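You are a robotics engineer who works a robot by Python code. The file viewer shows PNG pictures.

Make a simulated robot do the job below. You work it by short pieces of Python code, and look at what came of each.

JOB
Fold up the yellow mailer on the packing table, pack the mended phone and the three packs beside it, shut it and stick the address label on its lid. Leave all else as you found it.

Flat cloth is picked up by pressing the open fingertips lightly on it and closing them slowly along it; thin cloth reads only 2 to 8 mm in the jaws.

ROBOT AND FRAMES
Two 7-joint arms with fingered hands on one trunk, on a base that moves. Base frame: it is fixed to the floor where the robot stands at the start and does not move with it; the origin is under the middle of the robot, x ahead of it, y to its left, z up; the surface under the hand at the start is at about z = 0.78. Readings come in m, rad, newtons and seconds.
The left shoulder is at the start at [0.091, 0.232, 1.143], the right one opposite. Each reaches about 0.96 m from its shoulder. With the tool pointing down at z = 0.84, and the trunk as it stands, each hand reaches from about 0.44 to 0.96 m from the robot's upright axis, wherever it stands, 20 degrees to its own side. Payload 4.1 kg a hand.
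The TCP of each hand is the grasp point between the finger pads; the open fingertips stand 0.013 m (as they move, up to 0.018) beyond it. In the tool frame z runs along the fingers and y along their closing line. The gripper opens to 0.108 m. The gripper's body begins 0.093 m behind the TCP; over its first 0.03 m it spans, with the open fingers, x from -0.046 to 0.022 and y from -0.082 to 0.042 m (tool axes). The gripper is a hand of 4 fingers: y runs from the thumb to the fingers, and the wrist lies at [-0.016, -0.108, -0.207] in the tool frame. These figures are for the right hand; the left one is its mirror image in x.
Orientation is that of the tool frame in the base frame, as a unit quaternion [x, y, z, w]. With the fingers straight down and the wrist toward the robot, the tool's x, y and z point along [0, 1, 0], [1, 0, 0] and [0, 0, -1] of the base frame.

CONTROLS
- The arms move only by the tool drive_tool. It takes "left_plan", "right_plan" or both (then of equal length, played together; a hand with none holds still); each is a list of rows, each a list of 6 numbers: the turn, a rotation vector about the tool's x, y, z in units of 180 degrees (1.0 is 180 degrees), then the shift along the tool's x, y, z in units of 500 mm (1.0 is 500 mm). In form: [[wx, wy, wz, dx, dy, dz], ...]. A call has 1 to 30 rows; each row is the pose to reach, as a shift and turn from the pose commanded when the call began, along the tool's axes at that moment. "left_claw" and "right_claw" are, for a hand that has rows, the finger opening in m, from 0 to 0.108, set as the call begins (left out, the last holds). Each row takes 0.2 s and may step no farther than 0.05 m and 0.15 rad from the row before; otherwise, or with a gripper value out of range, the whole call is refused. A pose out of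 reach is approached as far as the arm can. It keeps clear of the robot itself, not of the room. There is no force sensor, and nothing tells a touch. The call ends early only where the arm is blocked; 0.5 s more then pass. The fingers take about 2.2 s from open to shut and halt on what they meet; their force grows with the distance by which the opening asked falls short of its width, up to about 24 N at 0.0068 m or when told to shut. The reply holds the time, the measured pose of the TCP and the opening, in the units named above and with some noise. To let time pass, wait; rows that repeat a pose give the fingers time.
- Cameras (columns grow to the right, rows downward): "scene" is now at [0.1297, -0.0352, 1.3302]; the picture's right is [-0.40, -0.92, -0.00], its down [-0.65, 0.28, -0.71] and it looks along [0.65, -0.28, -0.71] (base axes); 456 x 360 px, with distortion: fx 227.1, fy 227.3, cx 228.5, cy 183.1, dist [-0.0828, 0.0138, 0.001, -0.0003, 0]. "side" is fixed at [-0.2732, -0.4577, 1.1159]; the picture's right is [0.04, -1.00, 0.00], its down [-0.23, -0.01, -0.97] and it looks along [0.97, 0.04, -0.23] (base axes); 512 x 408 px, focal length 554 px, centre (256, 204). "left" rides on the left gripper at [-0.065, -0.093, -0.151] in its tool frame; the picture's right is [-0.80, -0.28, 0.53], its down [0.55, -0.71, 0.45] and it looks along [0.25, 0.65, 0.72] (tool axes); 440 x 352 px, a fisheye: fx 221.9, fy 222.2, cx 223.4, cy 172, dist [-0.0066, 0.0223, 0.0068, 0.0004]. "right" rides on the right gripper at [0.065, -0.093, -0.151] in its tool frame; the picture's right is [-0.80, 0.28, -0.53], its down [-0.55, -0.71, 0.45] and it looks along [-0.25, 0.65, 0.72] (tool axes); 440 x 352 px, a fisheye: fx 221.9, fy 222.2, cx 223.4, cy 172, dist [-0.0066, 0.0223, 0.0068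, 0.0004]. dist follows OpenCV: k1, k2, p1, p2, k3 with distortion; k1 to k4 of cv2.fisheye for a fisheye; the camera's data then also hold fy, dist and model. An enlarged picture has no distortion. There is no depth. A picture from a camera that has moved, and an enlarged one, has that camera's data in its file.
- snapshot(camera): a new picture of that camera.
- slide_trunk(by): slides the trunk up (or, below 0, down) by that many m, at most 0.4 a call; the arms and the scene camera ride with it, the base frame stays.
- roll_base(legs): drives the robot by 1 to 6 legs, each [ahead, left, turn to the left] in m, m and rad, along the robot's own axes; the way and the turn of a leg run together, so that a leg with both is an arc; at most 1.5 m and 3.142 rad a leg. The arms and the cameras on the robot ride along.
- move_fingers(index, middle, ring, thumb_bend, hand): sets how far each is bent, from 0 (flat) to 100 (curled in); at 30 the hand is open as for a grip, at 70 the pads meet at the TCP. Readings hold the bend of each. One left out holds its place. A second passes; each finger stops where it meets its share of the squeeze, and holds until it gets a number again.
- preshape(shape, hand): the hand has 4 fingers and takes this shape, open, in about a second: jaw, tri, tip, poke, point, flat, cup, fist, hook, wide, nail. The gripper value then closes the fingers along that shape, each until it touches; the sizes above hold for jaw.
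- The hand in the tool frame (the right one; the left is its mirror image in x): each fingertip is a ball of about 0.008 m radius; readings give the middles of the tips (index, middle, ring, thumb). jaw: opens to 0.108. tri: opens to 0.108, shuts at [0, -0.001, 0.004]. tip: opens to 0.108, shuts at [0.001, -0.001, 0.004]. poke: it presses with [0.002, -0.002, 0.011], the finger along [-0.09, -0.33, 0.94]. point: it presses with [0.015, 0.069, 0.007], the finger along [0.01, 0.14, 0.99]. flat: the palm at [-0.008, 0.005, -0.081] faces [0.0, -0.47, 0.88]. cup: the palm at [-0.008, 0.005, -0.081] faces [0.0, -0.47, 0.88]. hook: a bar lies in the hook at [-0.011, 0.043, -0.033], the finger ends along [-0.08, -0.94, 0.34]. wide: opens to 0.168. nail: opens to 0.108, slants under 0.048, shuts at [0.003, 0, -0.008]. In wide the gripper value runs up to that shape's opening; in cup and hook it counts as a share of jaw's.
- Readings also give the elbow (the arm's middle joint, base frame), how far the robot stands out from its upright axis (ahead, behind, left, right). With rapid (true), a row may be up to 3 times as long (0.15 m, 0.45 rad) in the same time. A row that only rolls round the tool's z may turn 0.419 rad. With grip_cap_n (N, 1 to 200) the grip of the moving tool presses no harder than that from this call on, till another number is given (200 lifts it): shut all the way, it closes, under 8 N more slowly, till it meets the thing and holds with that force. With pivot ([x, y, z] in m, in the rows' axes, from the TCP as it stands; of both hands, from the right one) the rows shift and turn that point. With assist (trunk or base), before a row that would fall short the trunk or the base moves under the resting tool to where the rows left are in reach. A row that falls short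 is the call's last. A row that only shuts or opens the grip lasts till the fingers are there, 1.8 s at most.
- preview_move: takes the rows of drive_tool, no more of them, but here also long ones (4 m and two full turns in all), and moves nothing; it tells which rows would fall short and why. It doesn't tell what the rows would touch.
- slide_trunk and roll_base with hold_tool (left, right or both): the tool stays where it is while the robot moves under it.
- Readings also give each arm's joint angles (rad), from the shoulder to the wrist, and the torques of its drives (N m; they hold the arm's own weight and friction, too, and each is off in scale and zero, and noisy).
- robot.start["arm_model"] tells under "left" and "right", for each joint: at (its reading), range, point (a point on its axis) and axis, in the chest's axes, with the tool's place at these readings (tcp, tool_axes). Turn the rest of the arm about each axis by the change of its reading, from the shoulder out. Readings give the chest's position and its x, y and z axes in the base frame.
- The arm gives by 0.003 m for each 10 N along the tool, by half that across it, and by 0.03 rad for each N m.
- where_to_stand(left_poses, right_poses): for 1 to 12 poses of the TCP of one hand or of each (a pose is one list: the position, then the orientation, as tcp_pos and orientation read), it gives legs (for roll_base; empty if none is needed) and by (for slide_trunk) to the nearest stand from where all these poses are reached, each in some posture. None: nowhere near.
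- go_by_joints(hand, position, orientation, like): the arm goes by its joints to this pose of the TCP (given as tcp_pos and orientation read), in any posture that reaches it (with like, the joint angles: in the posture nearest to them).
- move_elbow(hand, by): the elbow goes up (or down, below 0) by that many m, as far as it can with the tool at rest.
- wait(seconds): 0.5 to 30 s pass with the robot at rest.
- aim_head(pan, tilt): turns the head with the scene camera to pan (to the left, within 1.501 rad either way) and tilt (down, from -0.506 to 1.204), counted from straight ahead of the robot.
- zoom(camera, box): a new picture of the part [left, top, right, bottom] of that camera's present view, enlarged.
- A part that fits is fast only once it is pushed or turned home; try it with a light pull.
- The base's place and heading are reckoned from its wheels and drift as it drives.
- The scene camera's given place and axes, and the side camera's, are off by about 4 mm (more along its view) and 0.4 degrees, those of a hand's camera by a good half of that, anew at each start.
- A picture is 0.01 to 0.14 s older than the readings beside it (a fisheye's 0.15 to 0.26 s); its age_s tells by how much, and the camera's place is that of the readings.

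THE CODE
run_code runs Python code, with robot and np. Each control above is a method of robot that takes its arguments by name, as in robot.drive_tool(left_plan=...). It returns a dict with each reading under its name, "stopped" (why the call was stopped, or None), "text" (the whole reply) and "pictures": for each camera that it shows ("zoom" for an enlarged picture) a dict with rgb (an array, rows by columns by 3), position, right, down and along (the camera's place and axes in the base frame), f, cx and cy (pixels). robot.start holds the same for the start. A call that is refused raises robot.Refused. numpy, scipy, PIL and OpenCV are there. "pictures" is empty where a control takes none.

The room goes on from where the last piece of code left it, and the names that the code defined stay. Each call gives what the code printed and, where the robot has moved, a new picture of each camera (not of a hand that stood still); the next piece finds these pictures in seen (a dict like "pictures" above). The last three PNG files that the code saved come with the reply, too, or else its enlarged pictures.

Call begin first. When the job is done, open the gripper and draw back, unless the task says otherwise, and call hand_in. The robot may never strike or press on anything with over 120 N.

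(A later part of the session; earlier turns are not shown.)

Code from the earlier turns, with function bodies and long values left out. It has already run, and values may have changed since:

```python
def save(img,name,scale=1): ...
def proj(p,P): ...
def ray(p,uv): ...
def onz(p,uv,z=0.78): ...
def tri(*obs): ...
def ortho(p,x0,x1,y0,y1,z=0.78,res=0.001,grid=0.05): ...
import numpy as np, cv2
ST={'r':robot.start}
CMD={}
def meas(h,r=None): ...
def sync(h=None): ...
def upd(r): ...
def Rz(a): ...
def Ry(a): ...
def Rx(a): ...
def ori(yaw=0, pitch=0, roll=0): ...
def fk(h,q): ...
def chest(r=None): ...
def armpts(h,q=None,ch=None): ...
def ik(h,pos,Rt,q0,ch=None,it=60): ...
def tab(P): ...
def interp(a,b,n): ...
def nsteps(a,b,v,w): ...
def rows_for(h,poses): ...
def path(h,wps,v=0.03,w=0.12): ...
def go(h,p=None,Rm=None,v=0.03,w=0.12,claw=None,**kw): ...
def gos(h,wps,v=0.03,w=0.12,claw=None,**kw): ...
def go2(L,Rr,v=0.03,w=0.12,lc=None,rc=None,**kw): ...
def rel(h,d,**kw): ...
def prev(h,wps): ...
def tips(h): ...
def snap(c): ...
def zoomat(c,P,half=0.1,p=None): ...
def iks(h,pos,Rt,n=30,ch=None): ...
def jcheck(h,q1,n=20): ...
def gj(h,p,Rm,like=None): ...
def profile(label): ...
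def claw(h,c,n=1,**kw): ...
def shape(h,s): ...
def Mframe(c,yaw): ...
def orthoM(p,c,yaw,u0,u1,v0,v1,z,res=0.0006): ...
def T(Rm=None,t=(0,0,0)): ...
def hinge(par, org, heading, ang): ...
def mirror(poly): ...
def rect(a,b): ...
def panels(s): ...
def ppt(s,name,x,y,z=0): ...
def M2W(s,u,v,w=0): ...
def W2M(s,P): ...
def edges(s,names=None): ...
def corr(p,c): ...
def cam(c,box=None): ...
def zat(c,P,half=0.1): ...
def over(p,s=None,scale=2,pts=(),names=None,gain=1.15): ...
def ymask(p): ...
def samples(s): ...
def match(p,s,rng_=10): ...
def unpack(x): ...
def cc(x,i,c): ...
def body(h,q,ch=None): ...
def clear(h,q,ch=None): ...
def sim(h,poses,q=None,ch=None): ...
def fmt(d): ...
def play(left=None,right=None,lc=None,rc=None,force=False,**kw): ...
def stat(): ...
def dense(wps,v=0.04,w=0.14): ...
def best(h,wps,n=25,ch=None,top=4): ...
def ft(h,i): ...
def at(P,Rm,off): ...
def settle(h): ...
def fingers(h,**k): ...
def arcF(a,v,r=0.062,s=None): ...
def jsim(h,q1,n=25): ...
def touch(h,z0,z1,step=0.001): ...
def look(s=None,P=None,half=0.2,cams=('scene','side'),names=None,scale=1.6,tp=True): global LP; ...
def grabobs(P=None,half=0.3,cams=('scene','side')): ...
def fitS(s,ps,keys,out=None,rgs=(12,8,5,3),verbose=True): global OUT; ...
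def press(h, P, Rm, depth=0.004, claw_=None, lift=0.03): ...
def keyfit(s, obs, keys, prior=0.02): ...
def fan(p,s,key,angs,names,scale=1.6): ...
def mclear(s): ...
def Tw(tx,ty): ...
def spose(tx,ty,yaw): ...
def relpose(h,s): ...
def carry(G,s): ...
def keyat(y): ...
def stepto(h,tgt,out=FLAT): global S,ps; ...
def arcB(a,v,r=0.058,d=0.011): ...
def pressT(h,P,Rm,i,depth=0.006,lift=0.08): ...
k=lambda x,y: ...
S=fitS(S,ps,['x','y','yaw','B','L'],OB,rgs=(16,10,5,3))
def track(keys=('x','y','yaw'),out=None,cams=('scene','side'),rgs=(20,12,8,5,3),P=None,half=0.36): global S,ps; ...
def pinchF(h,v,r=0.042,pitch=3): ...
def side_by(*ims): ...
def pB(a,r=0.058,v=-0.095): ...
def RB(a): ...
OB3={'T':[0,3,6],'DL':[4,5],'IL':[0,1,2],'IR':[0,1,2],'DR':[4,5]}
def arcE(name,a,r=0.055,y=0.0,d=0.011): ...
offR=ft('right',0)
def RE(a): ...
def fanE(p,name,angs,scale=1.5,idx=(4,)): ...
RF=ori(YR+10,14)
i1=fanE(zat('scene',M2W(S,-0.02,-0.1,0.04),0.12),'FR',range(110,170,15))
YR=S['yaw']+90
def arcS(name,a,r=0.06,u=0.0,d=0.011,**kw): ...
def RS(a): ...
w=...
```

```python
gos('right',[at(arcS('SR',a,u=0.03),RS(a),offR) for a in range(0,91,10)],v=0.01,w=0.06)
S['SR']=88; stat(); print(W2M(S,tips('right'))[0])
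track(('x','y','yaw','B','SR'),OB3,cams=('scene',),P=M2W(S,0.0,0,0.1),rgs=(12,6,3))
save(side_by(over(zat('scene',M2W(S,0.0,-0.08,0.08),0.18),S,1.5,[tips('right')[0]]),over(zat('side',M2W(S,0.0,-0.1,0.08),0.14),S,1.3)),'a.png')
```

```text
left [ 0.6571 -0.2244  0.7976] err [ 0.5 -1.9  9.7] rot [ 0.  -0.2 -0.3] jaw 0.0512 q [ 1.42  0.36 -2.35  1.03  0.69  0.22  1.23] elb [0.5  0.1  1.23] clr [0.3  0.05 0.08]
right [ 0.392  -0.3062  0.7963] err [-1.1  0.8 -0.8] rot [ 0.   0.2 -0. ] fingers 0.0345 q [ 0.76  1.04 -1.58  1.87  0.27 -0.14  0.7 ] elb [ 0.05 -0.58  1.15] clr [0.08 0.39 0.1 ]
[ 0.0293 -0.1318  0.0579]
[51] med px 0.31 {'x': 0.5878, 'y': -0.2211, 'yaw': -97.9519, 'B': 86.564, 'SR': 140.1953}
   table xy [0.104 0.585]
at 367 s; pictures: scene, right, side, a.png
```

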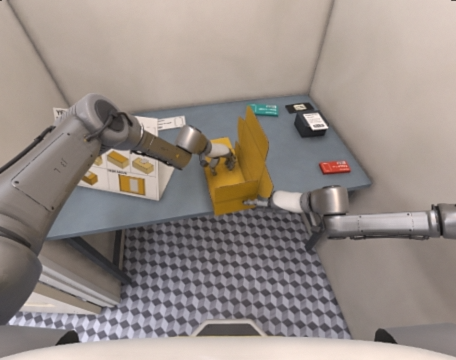

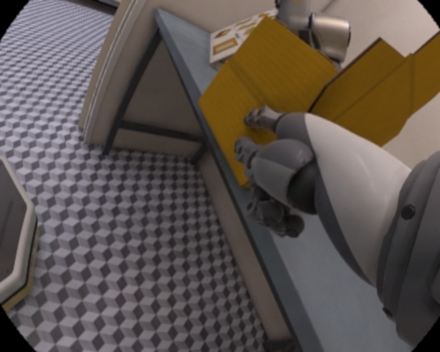

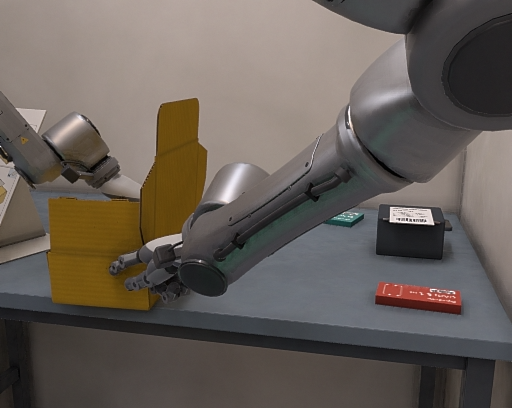

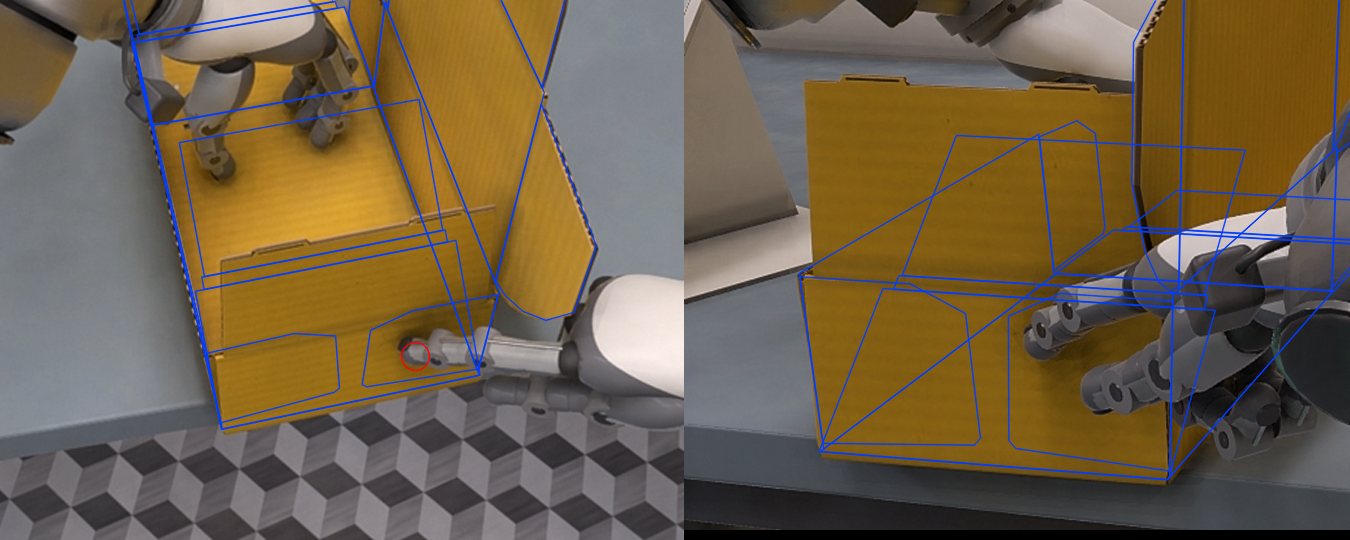

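```python
S['SR']=89
gos('right',[at(arcS('SR',a,u=0.03),RS(a),offR) for a in (75,60,45,35)]+[at(M2W(S,0.10,-0.23,0.02),RS(40),offR)],v=0.015,w=0.08)
gos('right',[at(M2W(S,0.10,-0.27,0.08),ori(YR+35,25),offR)])
shape('right','jaw'); upd(robot.wait(seconds=3)); print(ST['r']['right_fingertips']); stat()
def ipt(name,th,ph,r,u=0.0,d=0.011):
    s=dict(S); s['S'+name]=th; s['I'+name]=ph; return ppt(s,'I'+name,r,(1 if name=='R' else -1)*u,-d)
def jawF(F,yaw,pitch,op,sx=1):
    return at(F,ori(yaw,pitch),[-0.01*sx,op/2+0.008,0.004])
def jawFT(F,Tt,yaw,sx=1):
    d=F-Tt; hv=d@np.array([np.cos(np.radians(yaw)),np.sin(np.radians(yaw)),0]); span=np.hypot(hv,d[2]); pitch=np.degrees(np.arctan2(d[2],hv))+1
    return jawF(F,yaw,pitch,span-0.015,sx),span-0.015,pitch
S['SR']=52
w=[jawF(ipt('R',52,0,0.05,d=0.035),YR+10,48,0.108),jawF(ipt('R',72,20,0.048),YR+5,55,0.108),jawF(ipt('R',78,45,0.048),YR,55,0.108),jawF(ipt('R',90,115,0.055),YR,25,0.064),jawF(ipt('R',90,180,0.05),YR,-5,0.012)]
print(fmt(sim('right',path('right',w)))); _=best('right',w,top=3); print(prev('right',w)[:200])
save(side_by(over(zat('scene',M2W(S,0.0,-0.1,0.08),0.18),S,1.5),over(zat('side',M2W(S,0.0,-0.1,0.08),0.14),S,1.3)),'a.png')
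```

```text
[[0.0086, 0.0614, 0.0045], [-0.0103, 0.0611, 0.0051], [-0.0282, 0.0622, 0.0], [-0.0075, -0.0606, 0.0023]]
left [ 0.6573 -0.224   0.7976] err [ 0.7 -1.5  9.7] rot [-0.3 -0.4 -0.2] jaw 0.0504 q [ 1.41  0.36 -2.35  1.02  0.69  0.22  1.22] elb [0.49 0.09 1.23] clr [0.3  0.05 0.08]
right [ 0.2393 -0.3284  0.7969] err [1.2 2.9 0.2] rot [-0.2  0.1  0.2] jaw 0.1043 q [-0.23  1.04 -0.78  2.11  0.17 -0.09  0.35] elb [-0.22 -0.51  1.08] clr [0.1  0.53 0.22]
err 0.000 lim 0.020 wall 0.141 board 0.247 table 0.095 q [ 0.17 -0.38 -0.27  1.69 -0.35 -1.38  0.03]
right q0 [ 0.42  0.76 -1.72  1.85 -1.33 -1.23  2.09] elb [-0.   -0.5   1.02] err 0.000 lim 0.634 wall 0.146 board 0.247 table 0.095 q [ 0.84  0.56 -1.43  1.86  0.34 -1.26  1.4 ]
right q0 [ 0.56  0.74 -1.91  1.86 -1.25 -1.38  2.14] elb [ 0.04 -0.5   1.03] err 0.000 lim 0.577 wall 0.150 board 0.247 table 0.095 q [ 0.98  0.6  -1.59  1.87  0.38 -1.19  1.56]
right q0 [ 0.08  0.73 -1.28  1.85 -1.51 -0.88  2.02] elb [-0.1  -0.46  0.98] err 0.000 lim 0.614 wall 0.168 board 0.247 table 0.095 q [ 0.56  0.4  -1.06  1.83  0.2  -1.39  1.03]
right hand would fall short: row 8, 9, 10, 11, 12, 13, 14, 15, 16, 17 (row 8: the arm would meet the robot's body; short by 0.011 m and 0.017 rad; another posture of the arm reaches the last pose; wit
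at 375 s; pictures: scene, right, side, a.png
```

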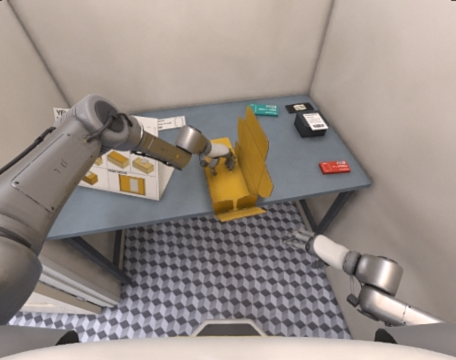

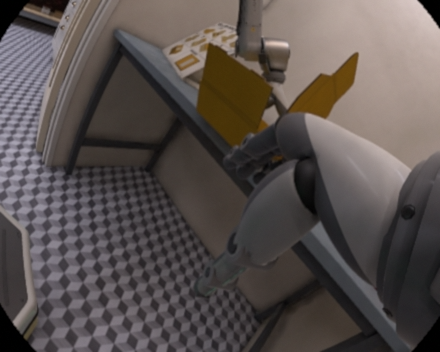

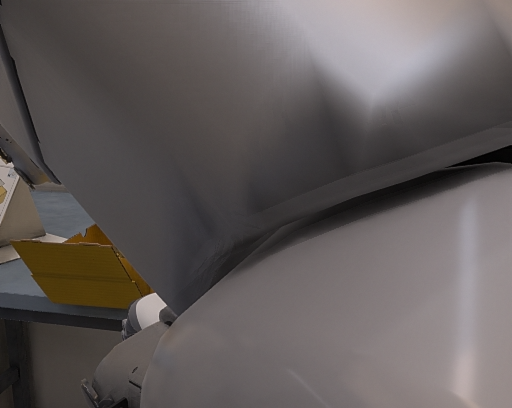

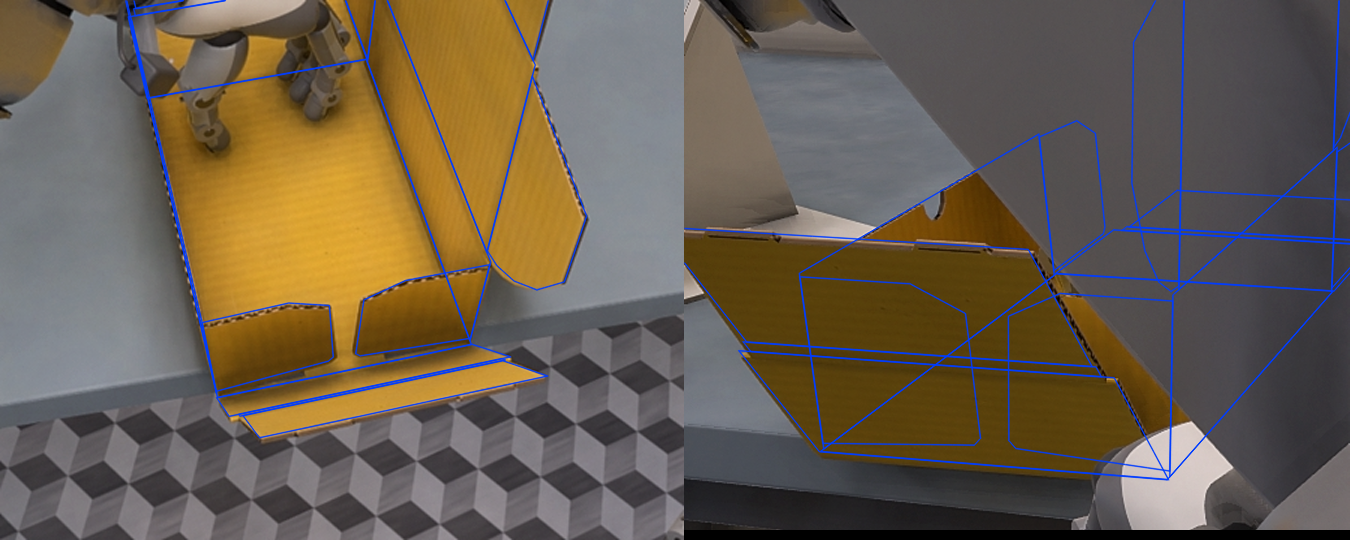

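```python
P0=at(M2W(S,0.09,-0.26,0.10),ori(YR+20,45),[-0.01,0.062,0.004])
for q0 in ([0.42,0.76,-1.72,1.85,-1.33,-1.23,2.09],[0.7,0.8,-2.0,1.86,-1.2,-1.38,2.14]):
    q,e=ik('right',*P0,q0); print(np.round(q,2),e,np.round(armpts('right',q)[3],2),jsim('right',q))
    qq=np.array(ST['r']['right_joint angles']); c,C=chest()
    print(np.round([W2M(S,C@(lambda f:f[0]+f[1]@np.array([-0.01,0.062,0.004]))(fk('right',qq+(q-qq)*s))+c) for s in np.linspace(0,1,6)],2).tolist())
    print(fmt(sim('right',dense([P0]+w),q)))
```

```text
[ 0.53  1.11 -1.81  1.93 -1.53 -1.05  2.42] 0.0001154596902756084 [-0.03 -0.58  1.13] (array([0.062, 0.483, 0.19 ]), array([ 0.24, -0.33,  0.76]), array([ 0.28, -0.27,  0.84]))
[[0.13, -0.28, 0.04], [0.11, -0.28, -0.0], [0.12, -0.27, -0.02], [0.12, -0.25, 0.0], [0.11, -0.24, 0.04], [0.09, -0.26, 0.1]]
err 0.000 lim 0.582 wall 0.062 board 0.247 table 0.095 q [ 0.83  0.56 -1.42  1.86  0.34 -1.26  1.39]
[ 0.75  1.05 -2.12  1.93 -1.43 -1.25  2.44] 4.3503058196447505e-05 [ 0.03 -0.57  1.14] (array([0.073, 0.465, 0.186]), array([ 0.24, -0.33,  0.74]), array([ 0.28, -0.27,  0.84]))
[[0.13, -0.28, 0.04], [0.1, -0.28, -0.01], [0.1, -0.27, -0.03], [0.1, -0.25, -0.02], [0.1, -0.24, 0.03], [0.09, -0.26, 0.1]]
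err 0.000 lim 0.444 wall 0.073 board 0.247 table 0.095 q [ 1.03  0.6  -1.65  1.87  0.39 -1.16  1.61]
at 375 s; pictures: none, as the robot has not moved
```

```python
gj('right',P0[0],P0[1],like=[0.75,1.05,-2.12,1.93,-1.43,-1.25,2.44]); stat()
print(prev('right',w)[:300])
gos('right',[jawF(ipt('R',52,0,0.05,d=0.05),YR+10,48,0.108)],v=0.02); settle('right'); stat()
gos('right',[jawF(ipt('R',52,0,0.048),YR+8,50,0.108),jawF(ipt('R',62,10,0.048),YR+6,53,0.108),jawF(ipt('R',72,20,0.048),YR+4,55,0.108),jawF(ipt('R',76,33,0.048),YR+2,55,0.108),jawF(ipt('R',78,45,0.048),YR,55,0.108)],v=0.008,w=0.06)
S.update(SR=78,IR=45); stat()
def sidelook(n='R'):
    sg=-1 if n=='R' else 1; nm=['S'+n,'I'+n,'Q'+n,'base']; tp=list(tips('right'))
    save(side_by(over(zat('scene',M2W(S,0.0,sg*0.1,0.08),0.16),S,1.4,tp,nm),over(cam('right'),S,1.45,tp,nm)),'a.png')
sidelook()
```

```text
left [ 0.6574 -0.2241  0.7976] err [ 0.8 -1.6  9.7] rot [-0.1 -0.4 -0.1] jaw 0.0505 q [ 1.42  0.36 -2.35  1.02  0.69  0.22  1.23] elb [0.49 0.09 1.23] clr [0.3  0.05 0.08]
right [ 0.2686 -0.2746  0.8437] err [-1.5 -0.2  0.6] rot [0.1 0.  0.2] jaw 0.1043 q [ 0.73  1.05 -2.09  1.94 -1.44 -1.24  2.43] elb [ 0.02 -0.58  1.14] clr [0.07 0.51 0.25]
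every row is in reach
right fingertips at the last pose, as now bent (base frame): [[0.538, -0.195, 0.809], [0.536, -0.214, 0.808], [0.536, -0.232, 0.812], [0.416, -0.194, 0.821]]
left [ 0.6573 -0.2248  0.7959] err [ 0.7 -2.3  8. ] rot [ 0.  -0.3 -0.2] jaw 0.0506 q [ 1.42  0.35 -2.36  1.02  0.69  0.22  1.23] elb [0.49 0.09 1.23] clr [0.3  0.05 0.08]
right [ 0.3053 -0.1815  0.8167] err [ 0.1 -1.8  0. ] rot [ 0.  -0.3 -0.1] jaw 0.1043 q [ 0.56  0.72 -1.95  1.84 -1.27 -1.42  2.15] elb [ 0.04 -0.5   1.03] clr [0.15 0.42 0.23]
left [ 0.6574 -0.2245  0.796 ] err [ 0.8 -2.   8.1] rot [-0.1 -0.4 -0.1] jaw 0.0491 q [ 1.42  0.36 -2.35  1.03  0.69  0.21  1.23] elb [0.49 0.09 1.22] clr [0.3  0.05 0.08]
right [ 0.4349 -0.1918  0.8683] err [-1.5 -1.8  2.8] rot [-0.3 -0.4 -0.1] jaw 0.1045 q [ 0.66  0.6  -1.76  1.74 -1.1  -1.46  2.09] elb [ 0.1  -0.47  1.03] clr [0.19 0.34 0.16]
at 386 s; pictures: scene, right, side, a.png
```

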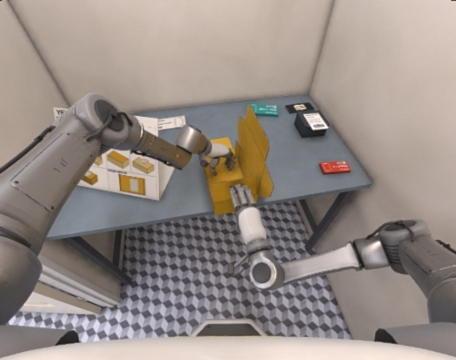

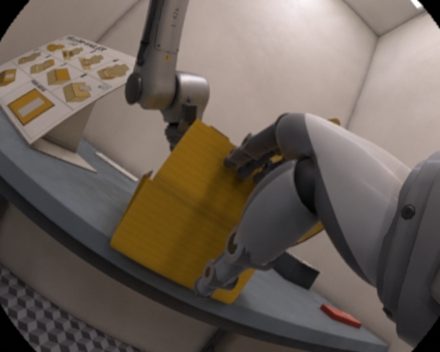

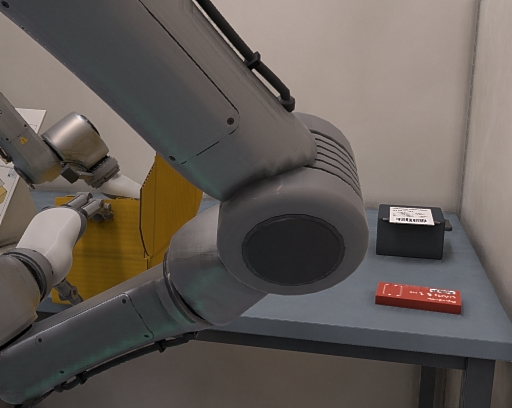

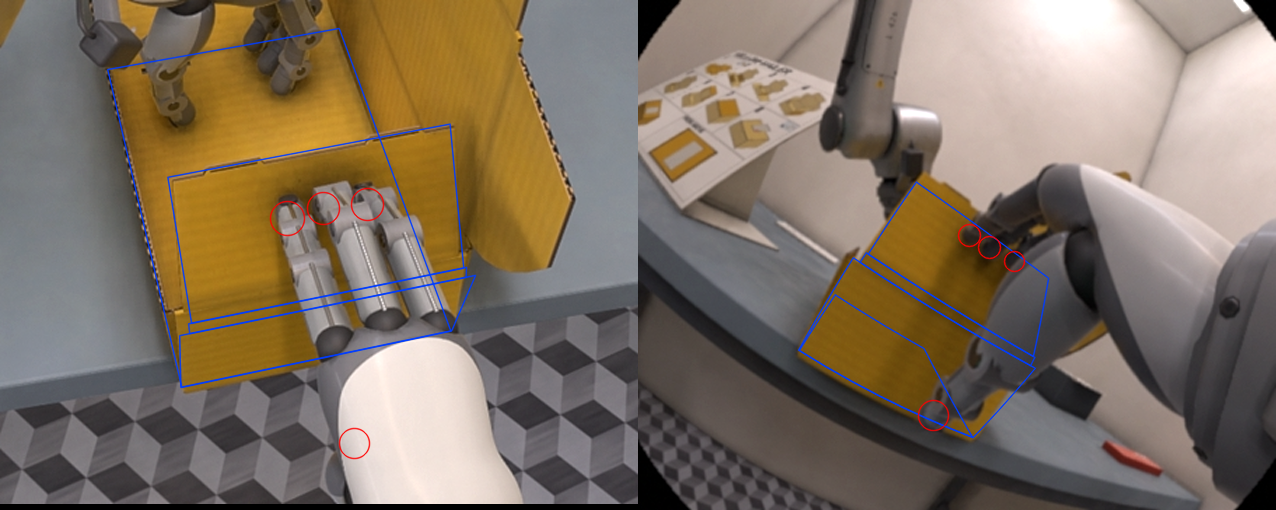

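```python
def rollstep(n,ph,r,rT,gap=0.002,th=89,h='right'):
    F=ipt(n,th,ph,r); Tt=arcS('S'+n,th,rT,d=0.011+gap); yaw=S['yaw']+(90 if n=='R' else -90)
    pose,op,pitch=jawFT(F,Tt,yaw,1 if h=='right' else -1)
    if op>0.108: op=0.108; pose=jawF(F,yaw,pitch,op,1 if h=='right' else -1)
    gos(h,[pose],v=0.005,w=0.05,claw=max(op,0))
    print('ph',ph,'op %.3f pitch %.0f'%(op,pitch),'meas op',ST['r'][h+'_opening'],np.round(W2M(S,tips(h))[[1,3]],3).tolist(),'err',np.round((meas(h)[0]-CMD[h][0])*1e3,1))
claw('right',0.108,1,grip_cap_n=200)
for ph,r,rT,gap in [(55,0.05,0.035,0.015),(70,0.052,0.038,0.006),(85,0.054,0.04,0.003),(100,0.055,0.04,0.002),(115,0.055,0.038,0.001)]: rollstep('R',ph,r,rT,gap)
S.update(SR=89,IR=115); sidelook()
```

```text
ph 55 op 0.093 pitch 56 meas op 0.0947 [[0.001, -0.082, 0.128], [-0.002, -0.144, 0.037]] err [-1.4 -1.6  3.6]
ph 70 op 0.084 pitch 50 meas op 0.0766 [[0.001, -0.072, 0.113], [-0.003, -0.131, 0.045]] err [-1.2 -1.9  2.8]
ph 85 op 0.078 pitch 42 meas op 0.0798 [[0.002, -0.06, 0.104], [-0.001, -0.131, 0.043]] err [ 0.6 -3.2  3.7]
ph 100 op 0.072 pitch 33 meas op 0.062 [[0.003, -0.062, 0.087], [-0.003, -0.129, 0.045]] err [-2.3 -2.9  4.1]
ph 115 op 0.064 pitch 25 meas op 0.0642 [[0.002, -0.057, 0.073], [-0.003, -0.129, 0.041]] err [ 0.5 -2.5  3.4]
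at 394 s; pictures: scene, right, side, a.png
```

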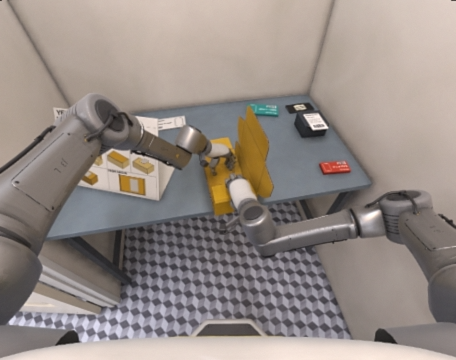

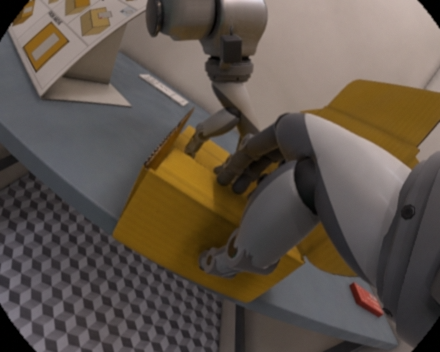

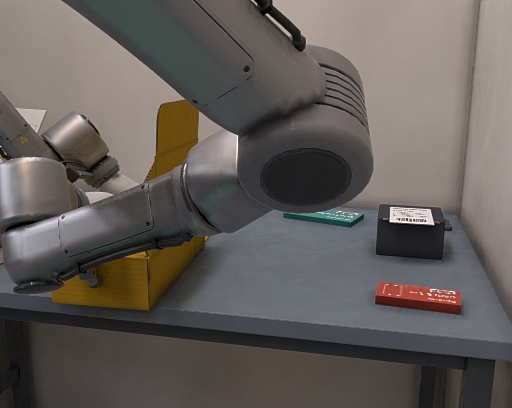

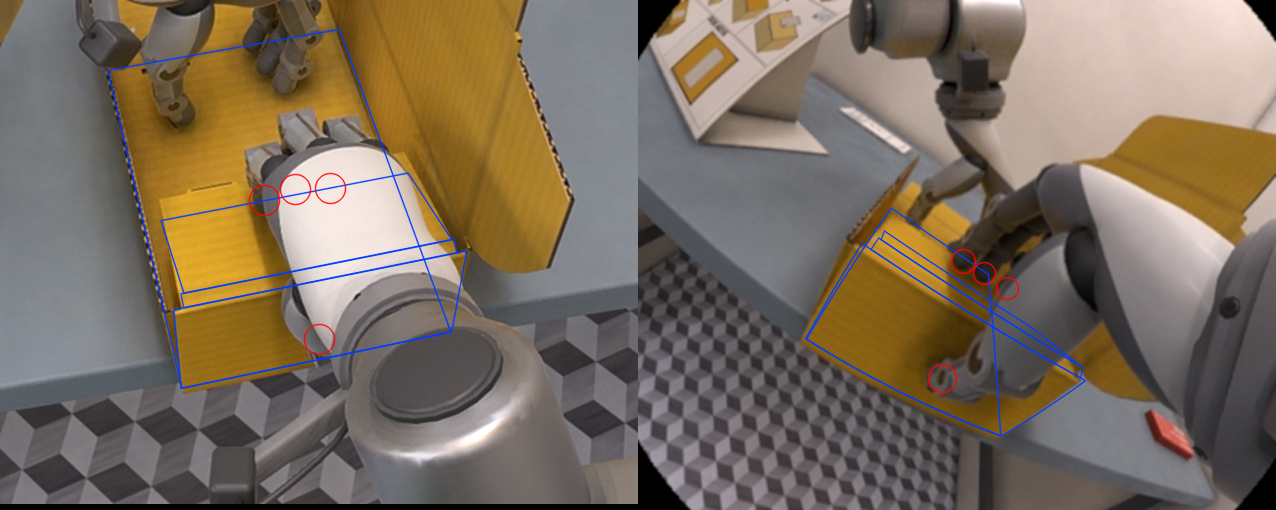

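```python
for ph,r,rT,gap in [(130,0.056,0.036,0.0),(143,0.056,0.032,0.0),(155,0.056,0.028,0.0),(166,0.056,0.024,0.0)]: rollstep('R',ph,r,rT,gap)
S.update(SR=89,IR=160); 
nm=['SR','IR','QR','base']; tp=list(tips('right'))
save(side_by(over(zat('scene',M2W(S,0.0,-0.08,0.05),0.14),S,1.4,tp,nm),over(cam('left',[280,0,440,200]),None,1.45,tp)),'a.png')
```

```text
ph 130 op 0.055 pitch 17 meas op 0.054 [[0.003, -0.062, 0.059], [-0.004, -0.129, 0.04]] err [-0.9 -3.   4.5]
ph 143 op 0.046 pitch 12 meas op 0.0475 [[0.003, -0.068, 0.047], [-0.006, -0.128, 0.034]] err [ 0.3 -2.5  3.4]
ph 155 op 0.037 pitch 9 meas op 0.0394 [[0.003, -0.077, 0.039], [-0.005, -0.128, 0.033]] err [-0.5 -3.1  3.8]
ph 166 op 0.027 pitch 7 meas op 0.0284 [[0.003, -0.091, 0.034], [-0.007, -0.127, 0.031]] err [-1.7 -3.   5.1]
at 398 s; pictures: scene, right, side, a.png
```

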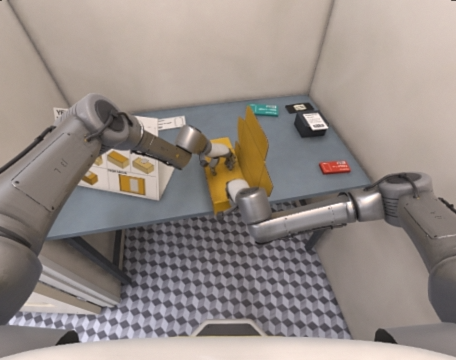

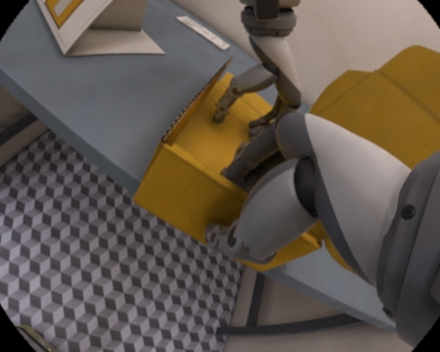

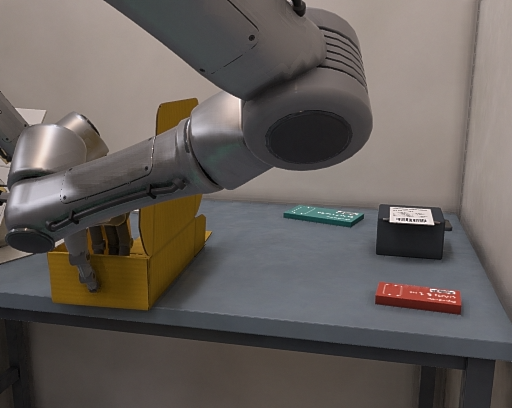

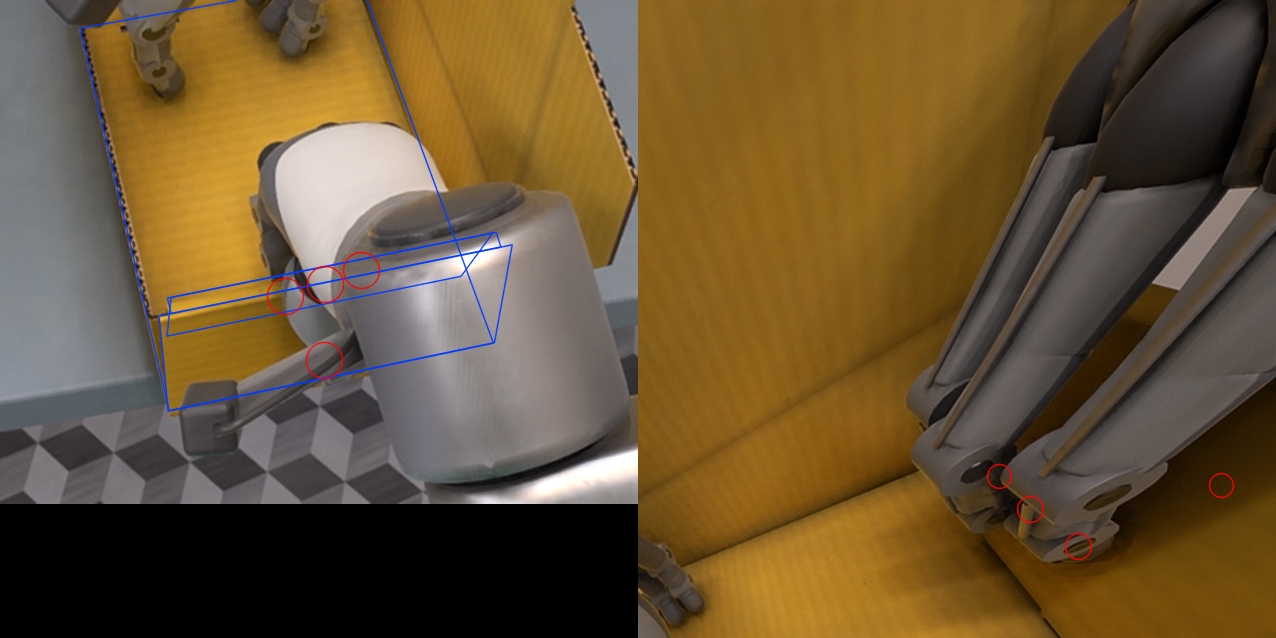

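```python
yaw=S['yaw']+90
go('right',M2W(S,-0.009,-0.112,0.027),ori(yaw,4),v=0.004,claw=0.016)
print(ST['r']['right_opening'],np.round(W2M(S,tips('right')),3).tolist())
go('right',M2W(S,-0.009,-0.114,0.027),ori(yaw,3),v=0.004,claw=0.0); claw('right',0.0,3)
print(ST['r']['right_opening'],np.round(W2M(S,tips('right')),3).tolist()); stat()
S.update(SR=90,IR=180)
save(side_by(over(cam('left',[330,60,440,170]),None,1.45),over(zat('scene',M2W(S,0.0,-0.08,0.05),0.14),S,1.4,[],nm)),'a.png')
```

```text
0.0246 [[-0.015, -0.094, 0.034], [0.004, -0.092, 0.034], [0.022, -0.094, 0.037], [-0.005, -0.126, 0.032]]
0.0239 [[-0.016, -0.095, 0.034], [0.004, -0.095, 0.035], [0.02, -0.095, 0.038], [-0.006, -0.128, 0.034]]
left [ 0.6577 -0.2228  0.7963] err [ 1.1 -0.3  8.4] rot [-0.1 -0.4 -0.1] jaw 0.05 q [ 1.42  0.36 -2.35  1.03  0.69  0.22  1.23] elb [0.5  0.09 1.23] clr [0.3  0.05 0.08]
right [ 0.4774 -0.199   0.8197] err [ 1.3 -2.5  8.6] rot [-0.4 -1.   0.2] jaw 0.0239 q [ 0.94  0.61 -1.65  1.9   0.13 -1.2   1.68] elb [ 0.19 -0.48  1.11] clr [0.2  0.26 0.1 ]
at 400 s; pictures: scene, right, side, a.png
```

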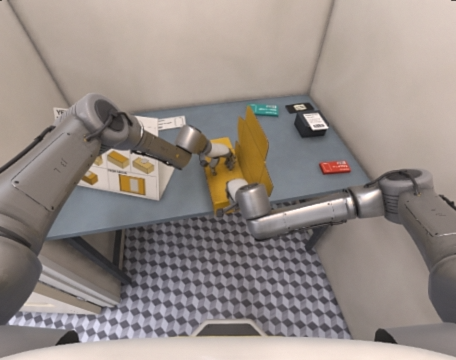

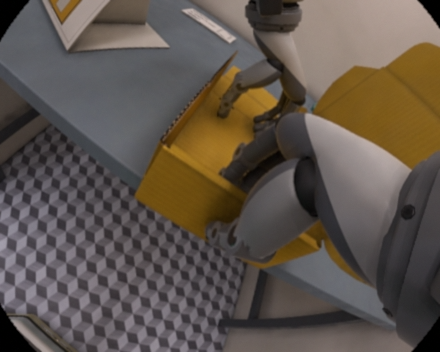

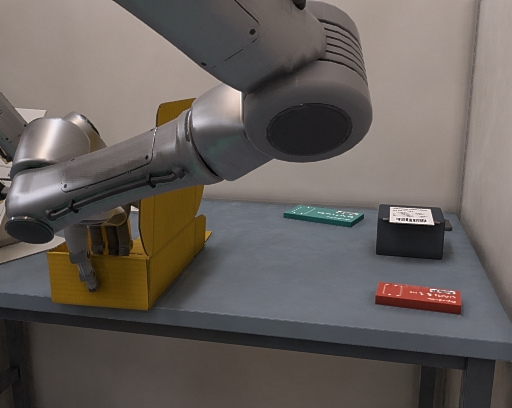

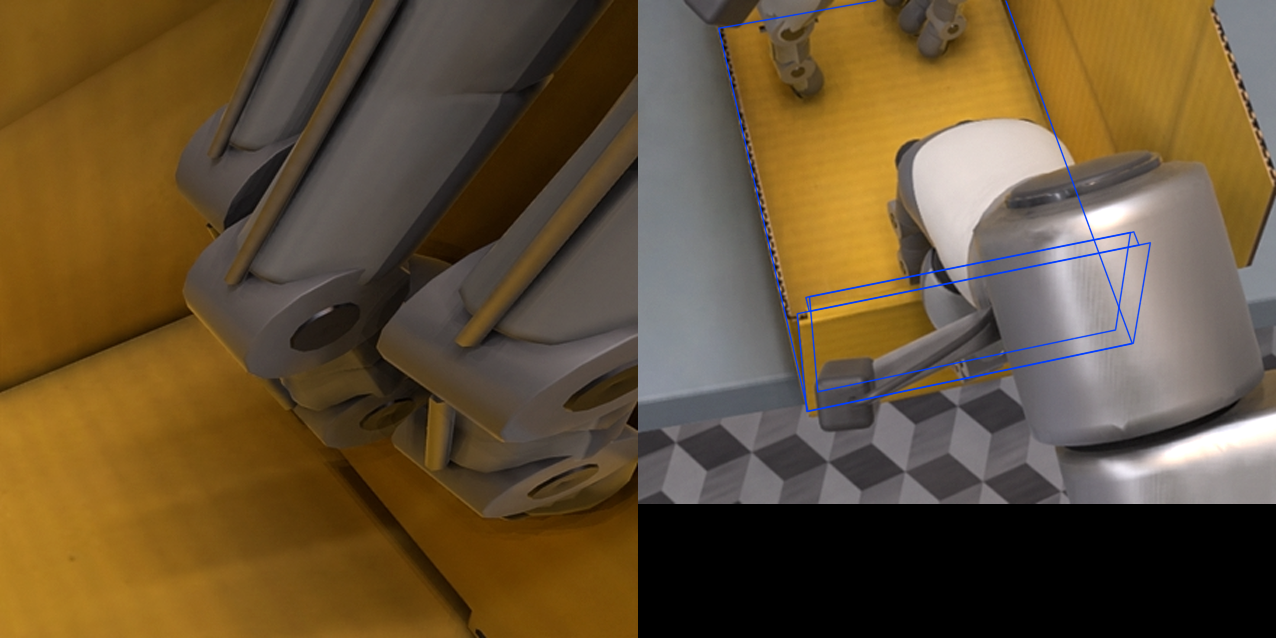

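```python
def rep(h='right'): print(ST['r'][h+'_opening'],np.round(W2M(S,tips(h)),3).tolist(),'err',np.round((meas(h)[0]-CMD[h][0])*1e3,1),np.round((meas('left')[0]-CMD['left'][0])*1e3,1))
go('right',M2W(S,-0.009,-0.114,0.033),ori(yaw,3),v=0.003); rep()
go('right',M2W(S,-0.009,-0.114,0.035),ori(yaw,12),v=0.003,w=0.04); rep()
save(side_by(over(cam('left',[330,60,440,170]),None,1.45),over(zat('right',M2W(S,-0.055,-0.11,0.07),0.04),None,1.45)),'a.png')
```

```text
0.0231 [[-0.016, -0.095, 0.035], [0.002, -0.095, 0.036], [0.02, -0.095, 0.038], [-0.007, -0.128, 0.035]] err [ 1.6 -2.2  3.3] [ 1.1 -0.3  7.9]
0.0201 [[-0.016, -0.099, 0.036], [0.003, -0.099, 0.038], [0.021, -0.1, 0.042], [-0.007, -0.128, 0.033]] err [-1.5 -2.7  1.8] [ 1.1 -0.7  8.2]
at 403 s; pictures: scene, right, side, a.png
```

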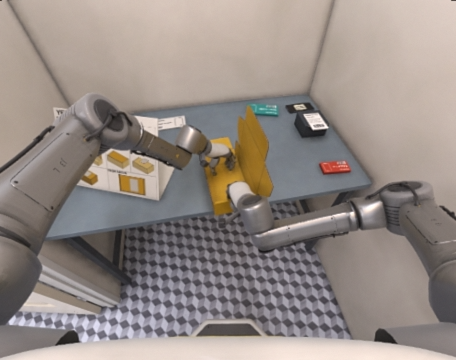

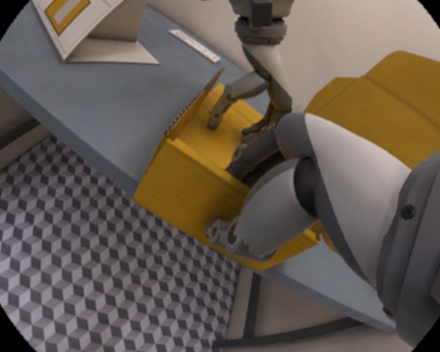

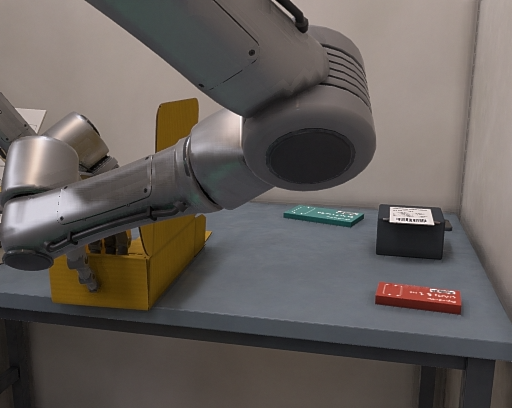

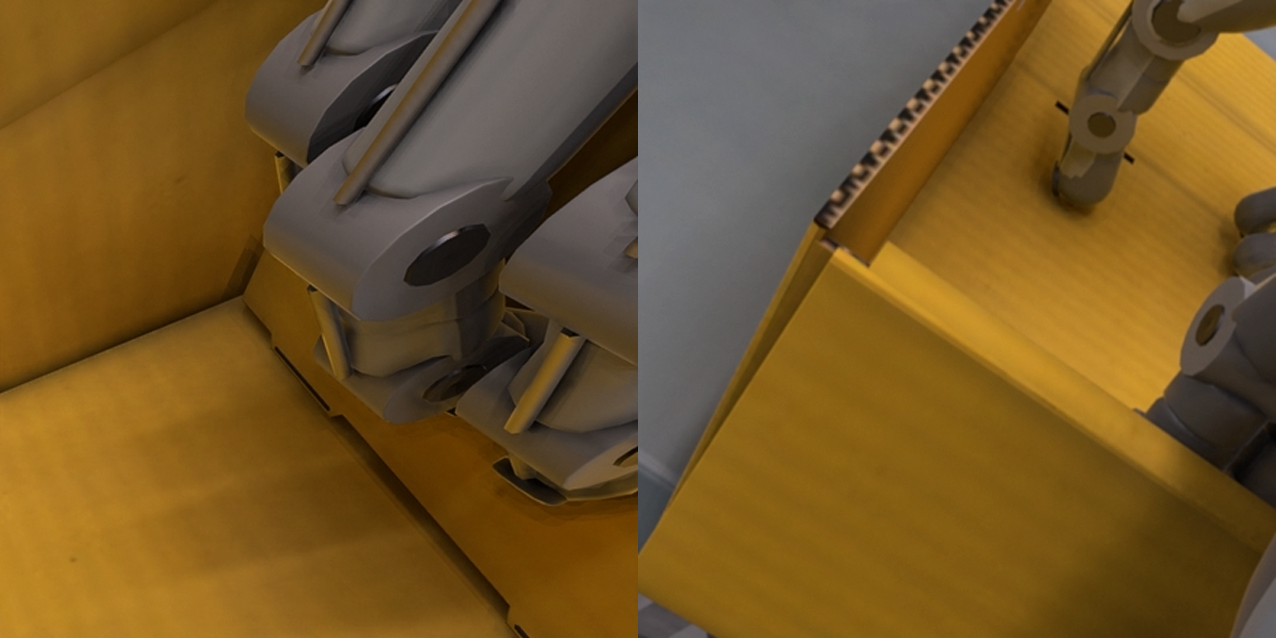

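```python
go('right',M2W(S,-0.009,-0.114,0.033),ori(yaw,6),v=0.003,w=0.04); rep()
claw('right',0.045,3); rep()
save(side_by(over(cam('left',[330,60,440,170]),None,1.45),over(zat('right',M2W(S,-0.055,-0.11,0.07),0.04),None,1.45)),'a.png')
```

```text
0.0191 [[-0.016, -0.098, 0.034], [0.002, -0.099, 0.036], [0.02, -0.099, 0.04], [-0.007, -0.128, 0.032]] err [ 0.2 -2.   3.1] [ 1.1 -0.4  8.3]
0.0456 [[-0.016, -0.083, 0.034], [0.003, -0.084, 0.035], [0.021, -0.084, 0.039], [-0.004, -0.145, 0.029]] err [-0.9 -2.2  2.1] [ 1.1 -0.4  8.1]
at 407 s; pictures: scene, right, side, a.png
```

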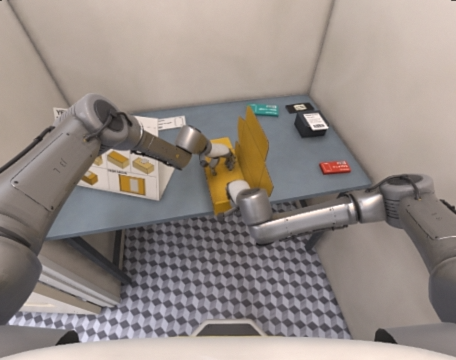

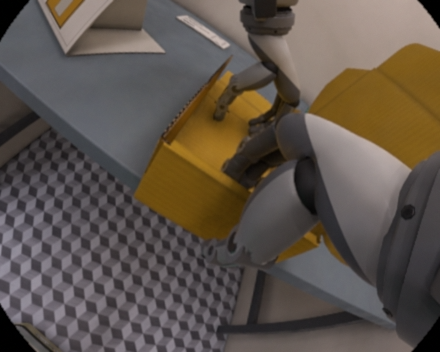

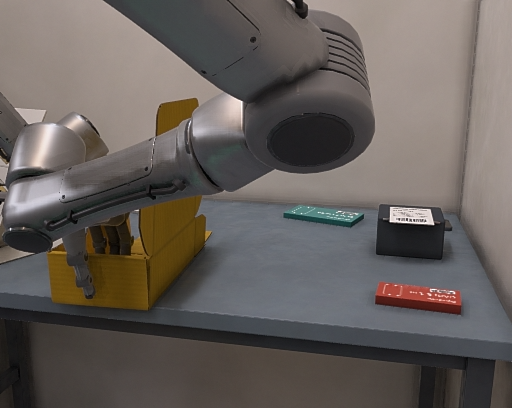

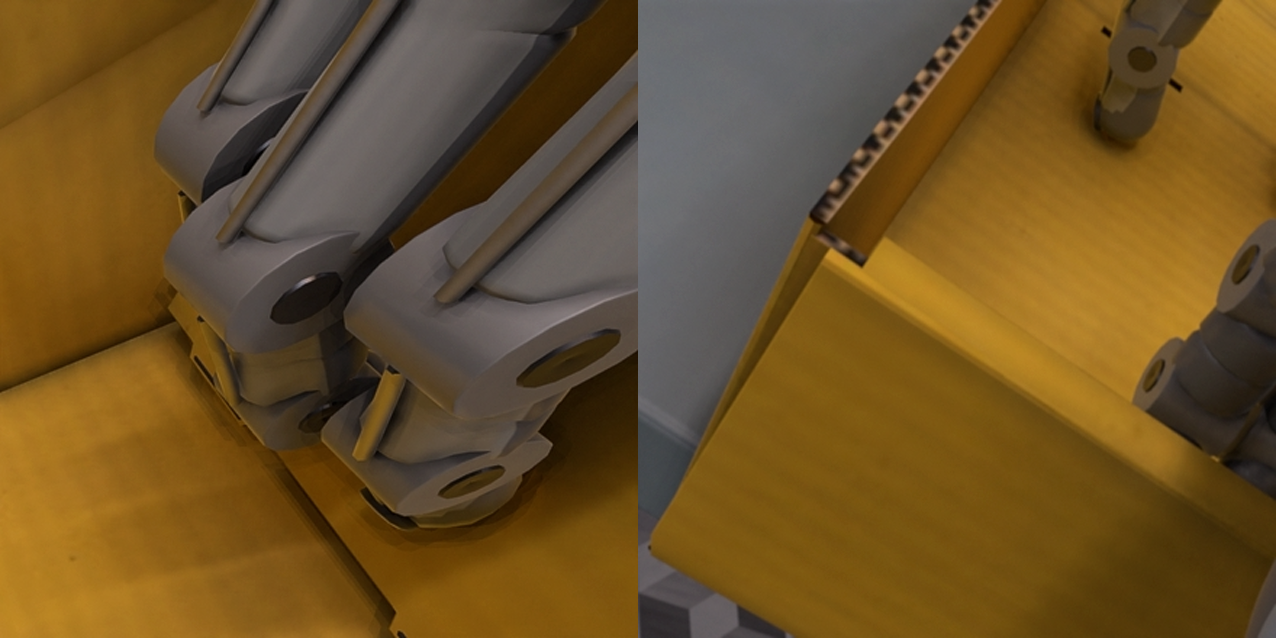

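```python
go('right',M2W(S,-0.009,-0.106,0.015),ori(yaw,-4),v=0.004,w=0.05); rep()
go('right',M2W(S,-0.009,-0.110,0.016),ori(yaw,-2),v=0.002,w=0.03,claw=0.028); rep()
go('right',M2W(S,-0.009,-0.113,0.018),ori(yaw,3),v=0.002,w=0.03,claw=0.0); rep()
go('right',M2W(S,-0.009,-0.114,0.020),ori(yaw,10),v=0.002,w=0.03); rep()
pz=cam('left',[330,60,440,170]); print(ST['r']['right_bend'])
save(side_by(over(pz,None,1.45),over(zat('right',M2W(S,-0.055,-0.11,0.07),0.04),None,1.45)),'a.png')
```

```text
0.0447 [[-0.016, -0.077, 0.012], [0.003, -0.077, 0.011], [0.021, -0.075, 0.015], [-0.003, -0.138, 0.017]] err [-0.7 -2.6  2.4] [ 1.1 -0.3  8.3]
0.0305 [[-0.016, -0.093, 0.015], [0.004, -0.092, 0.015], [0.02, -0.092, 0.018], [-0.007, -0.128, 0.018]] err [-2.2 -2.1  2.2] [ 1.3 -0.2  8.2]
0.0161 [[-0.016, -0.106, 0.016], [0.002, -0.105, 0.016], [0.019, -0.102, 0.021], [-0.009, -0.126, 0.018]] err [-3.7 -0.9  0.7] [ 2.4 -0.3  8.3]
0.0123 [[-0.015, -0.106, 0.019], [0.002, -0.105, 0.018], [0.02, -0.105, 0.022], [-0.008, -0.125, 0.018]] err [-3.1 -2.2  0. ] [ 2.1 -1.2  8.4]
[70.0, 68.0, 68.0, 66.0]
at 413 s; pictures: scene, right, side, a.png
```

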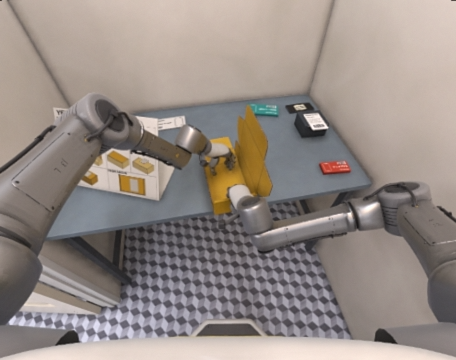

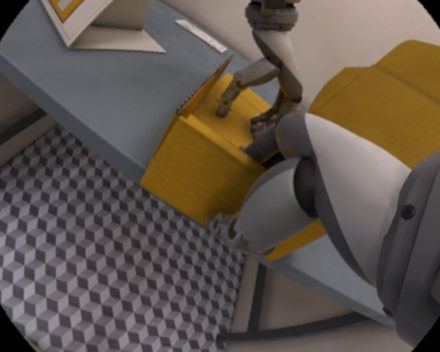

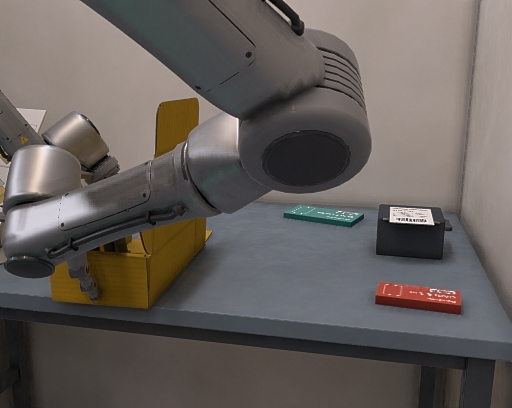

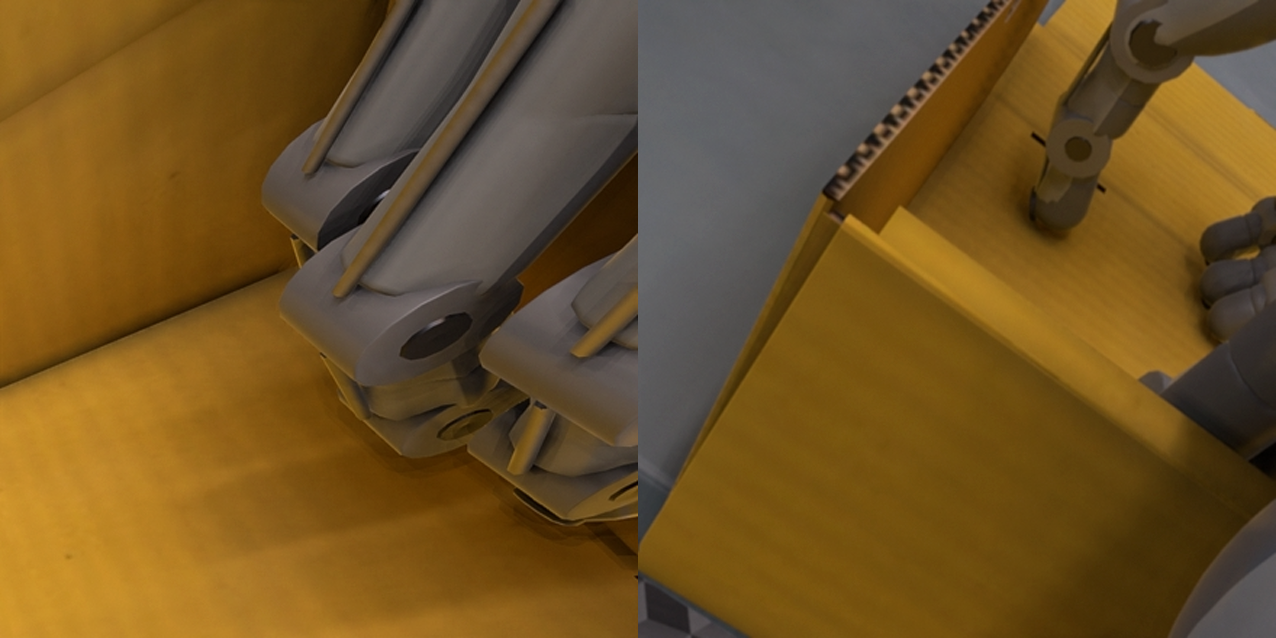

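```python
go('right',M2W(S,-0.009,-0.114,0.017),ori(yaw,3),v=0.002,w=0.04); rep()
claw('right',0.055,3); rep()
i1=over(cam('left',[330,60,440,170]),None,1.45)
save(side_by(i1,over(zat('right',M2W(S,-0.055,-0.11,0.07),0.04),None,1.45)),'a.png')
```

```text
0.0123 [[-0.015, -0.105, 0.016], [0.003, -0.105, 0.017], [0.02, -0.104, 0.019], [-0.008, -0.124, 0.017]] err [-1.7 -2.1  1.1] [ 2.  -1.6  8.1]
0.0539 [[-0.014, -0.079, 0.018], [0.004, -0.079, 0.018], [0.022, -0.079, 0.023], [-0.002, -0.15, 0.015]] err [-0.5 -3.8  3.2] [ 1.1 -1.5  8.1]
at 416 s; pictures: scene, right, side, a.png
```

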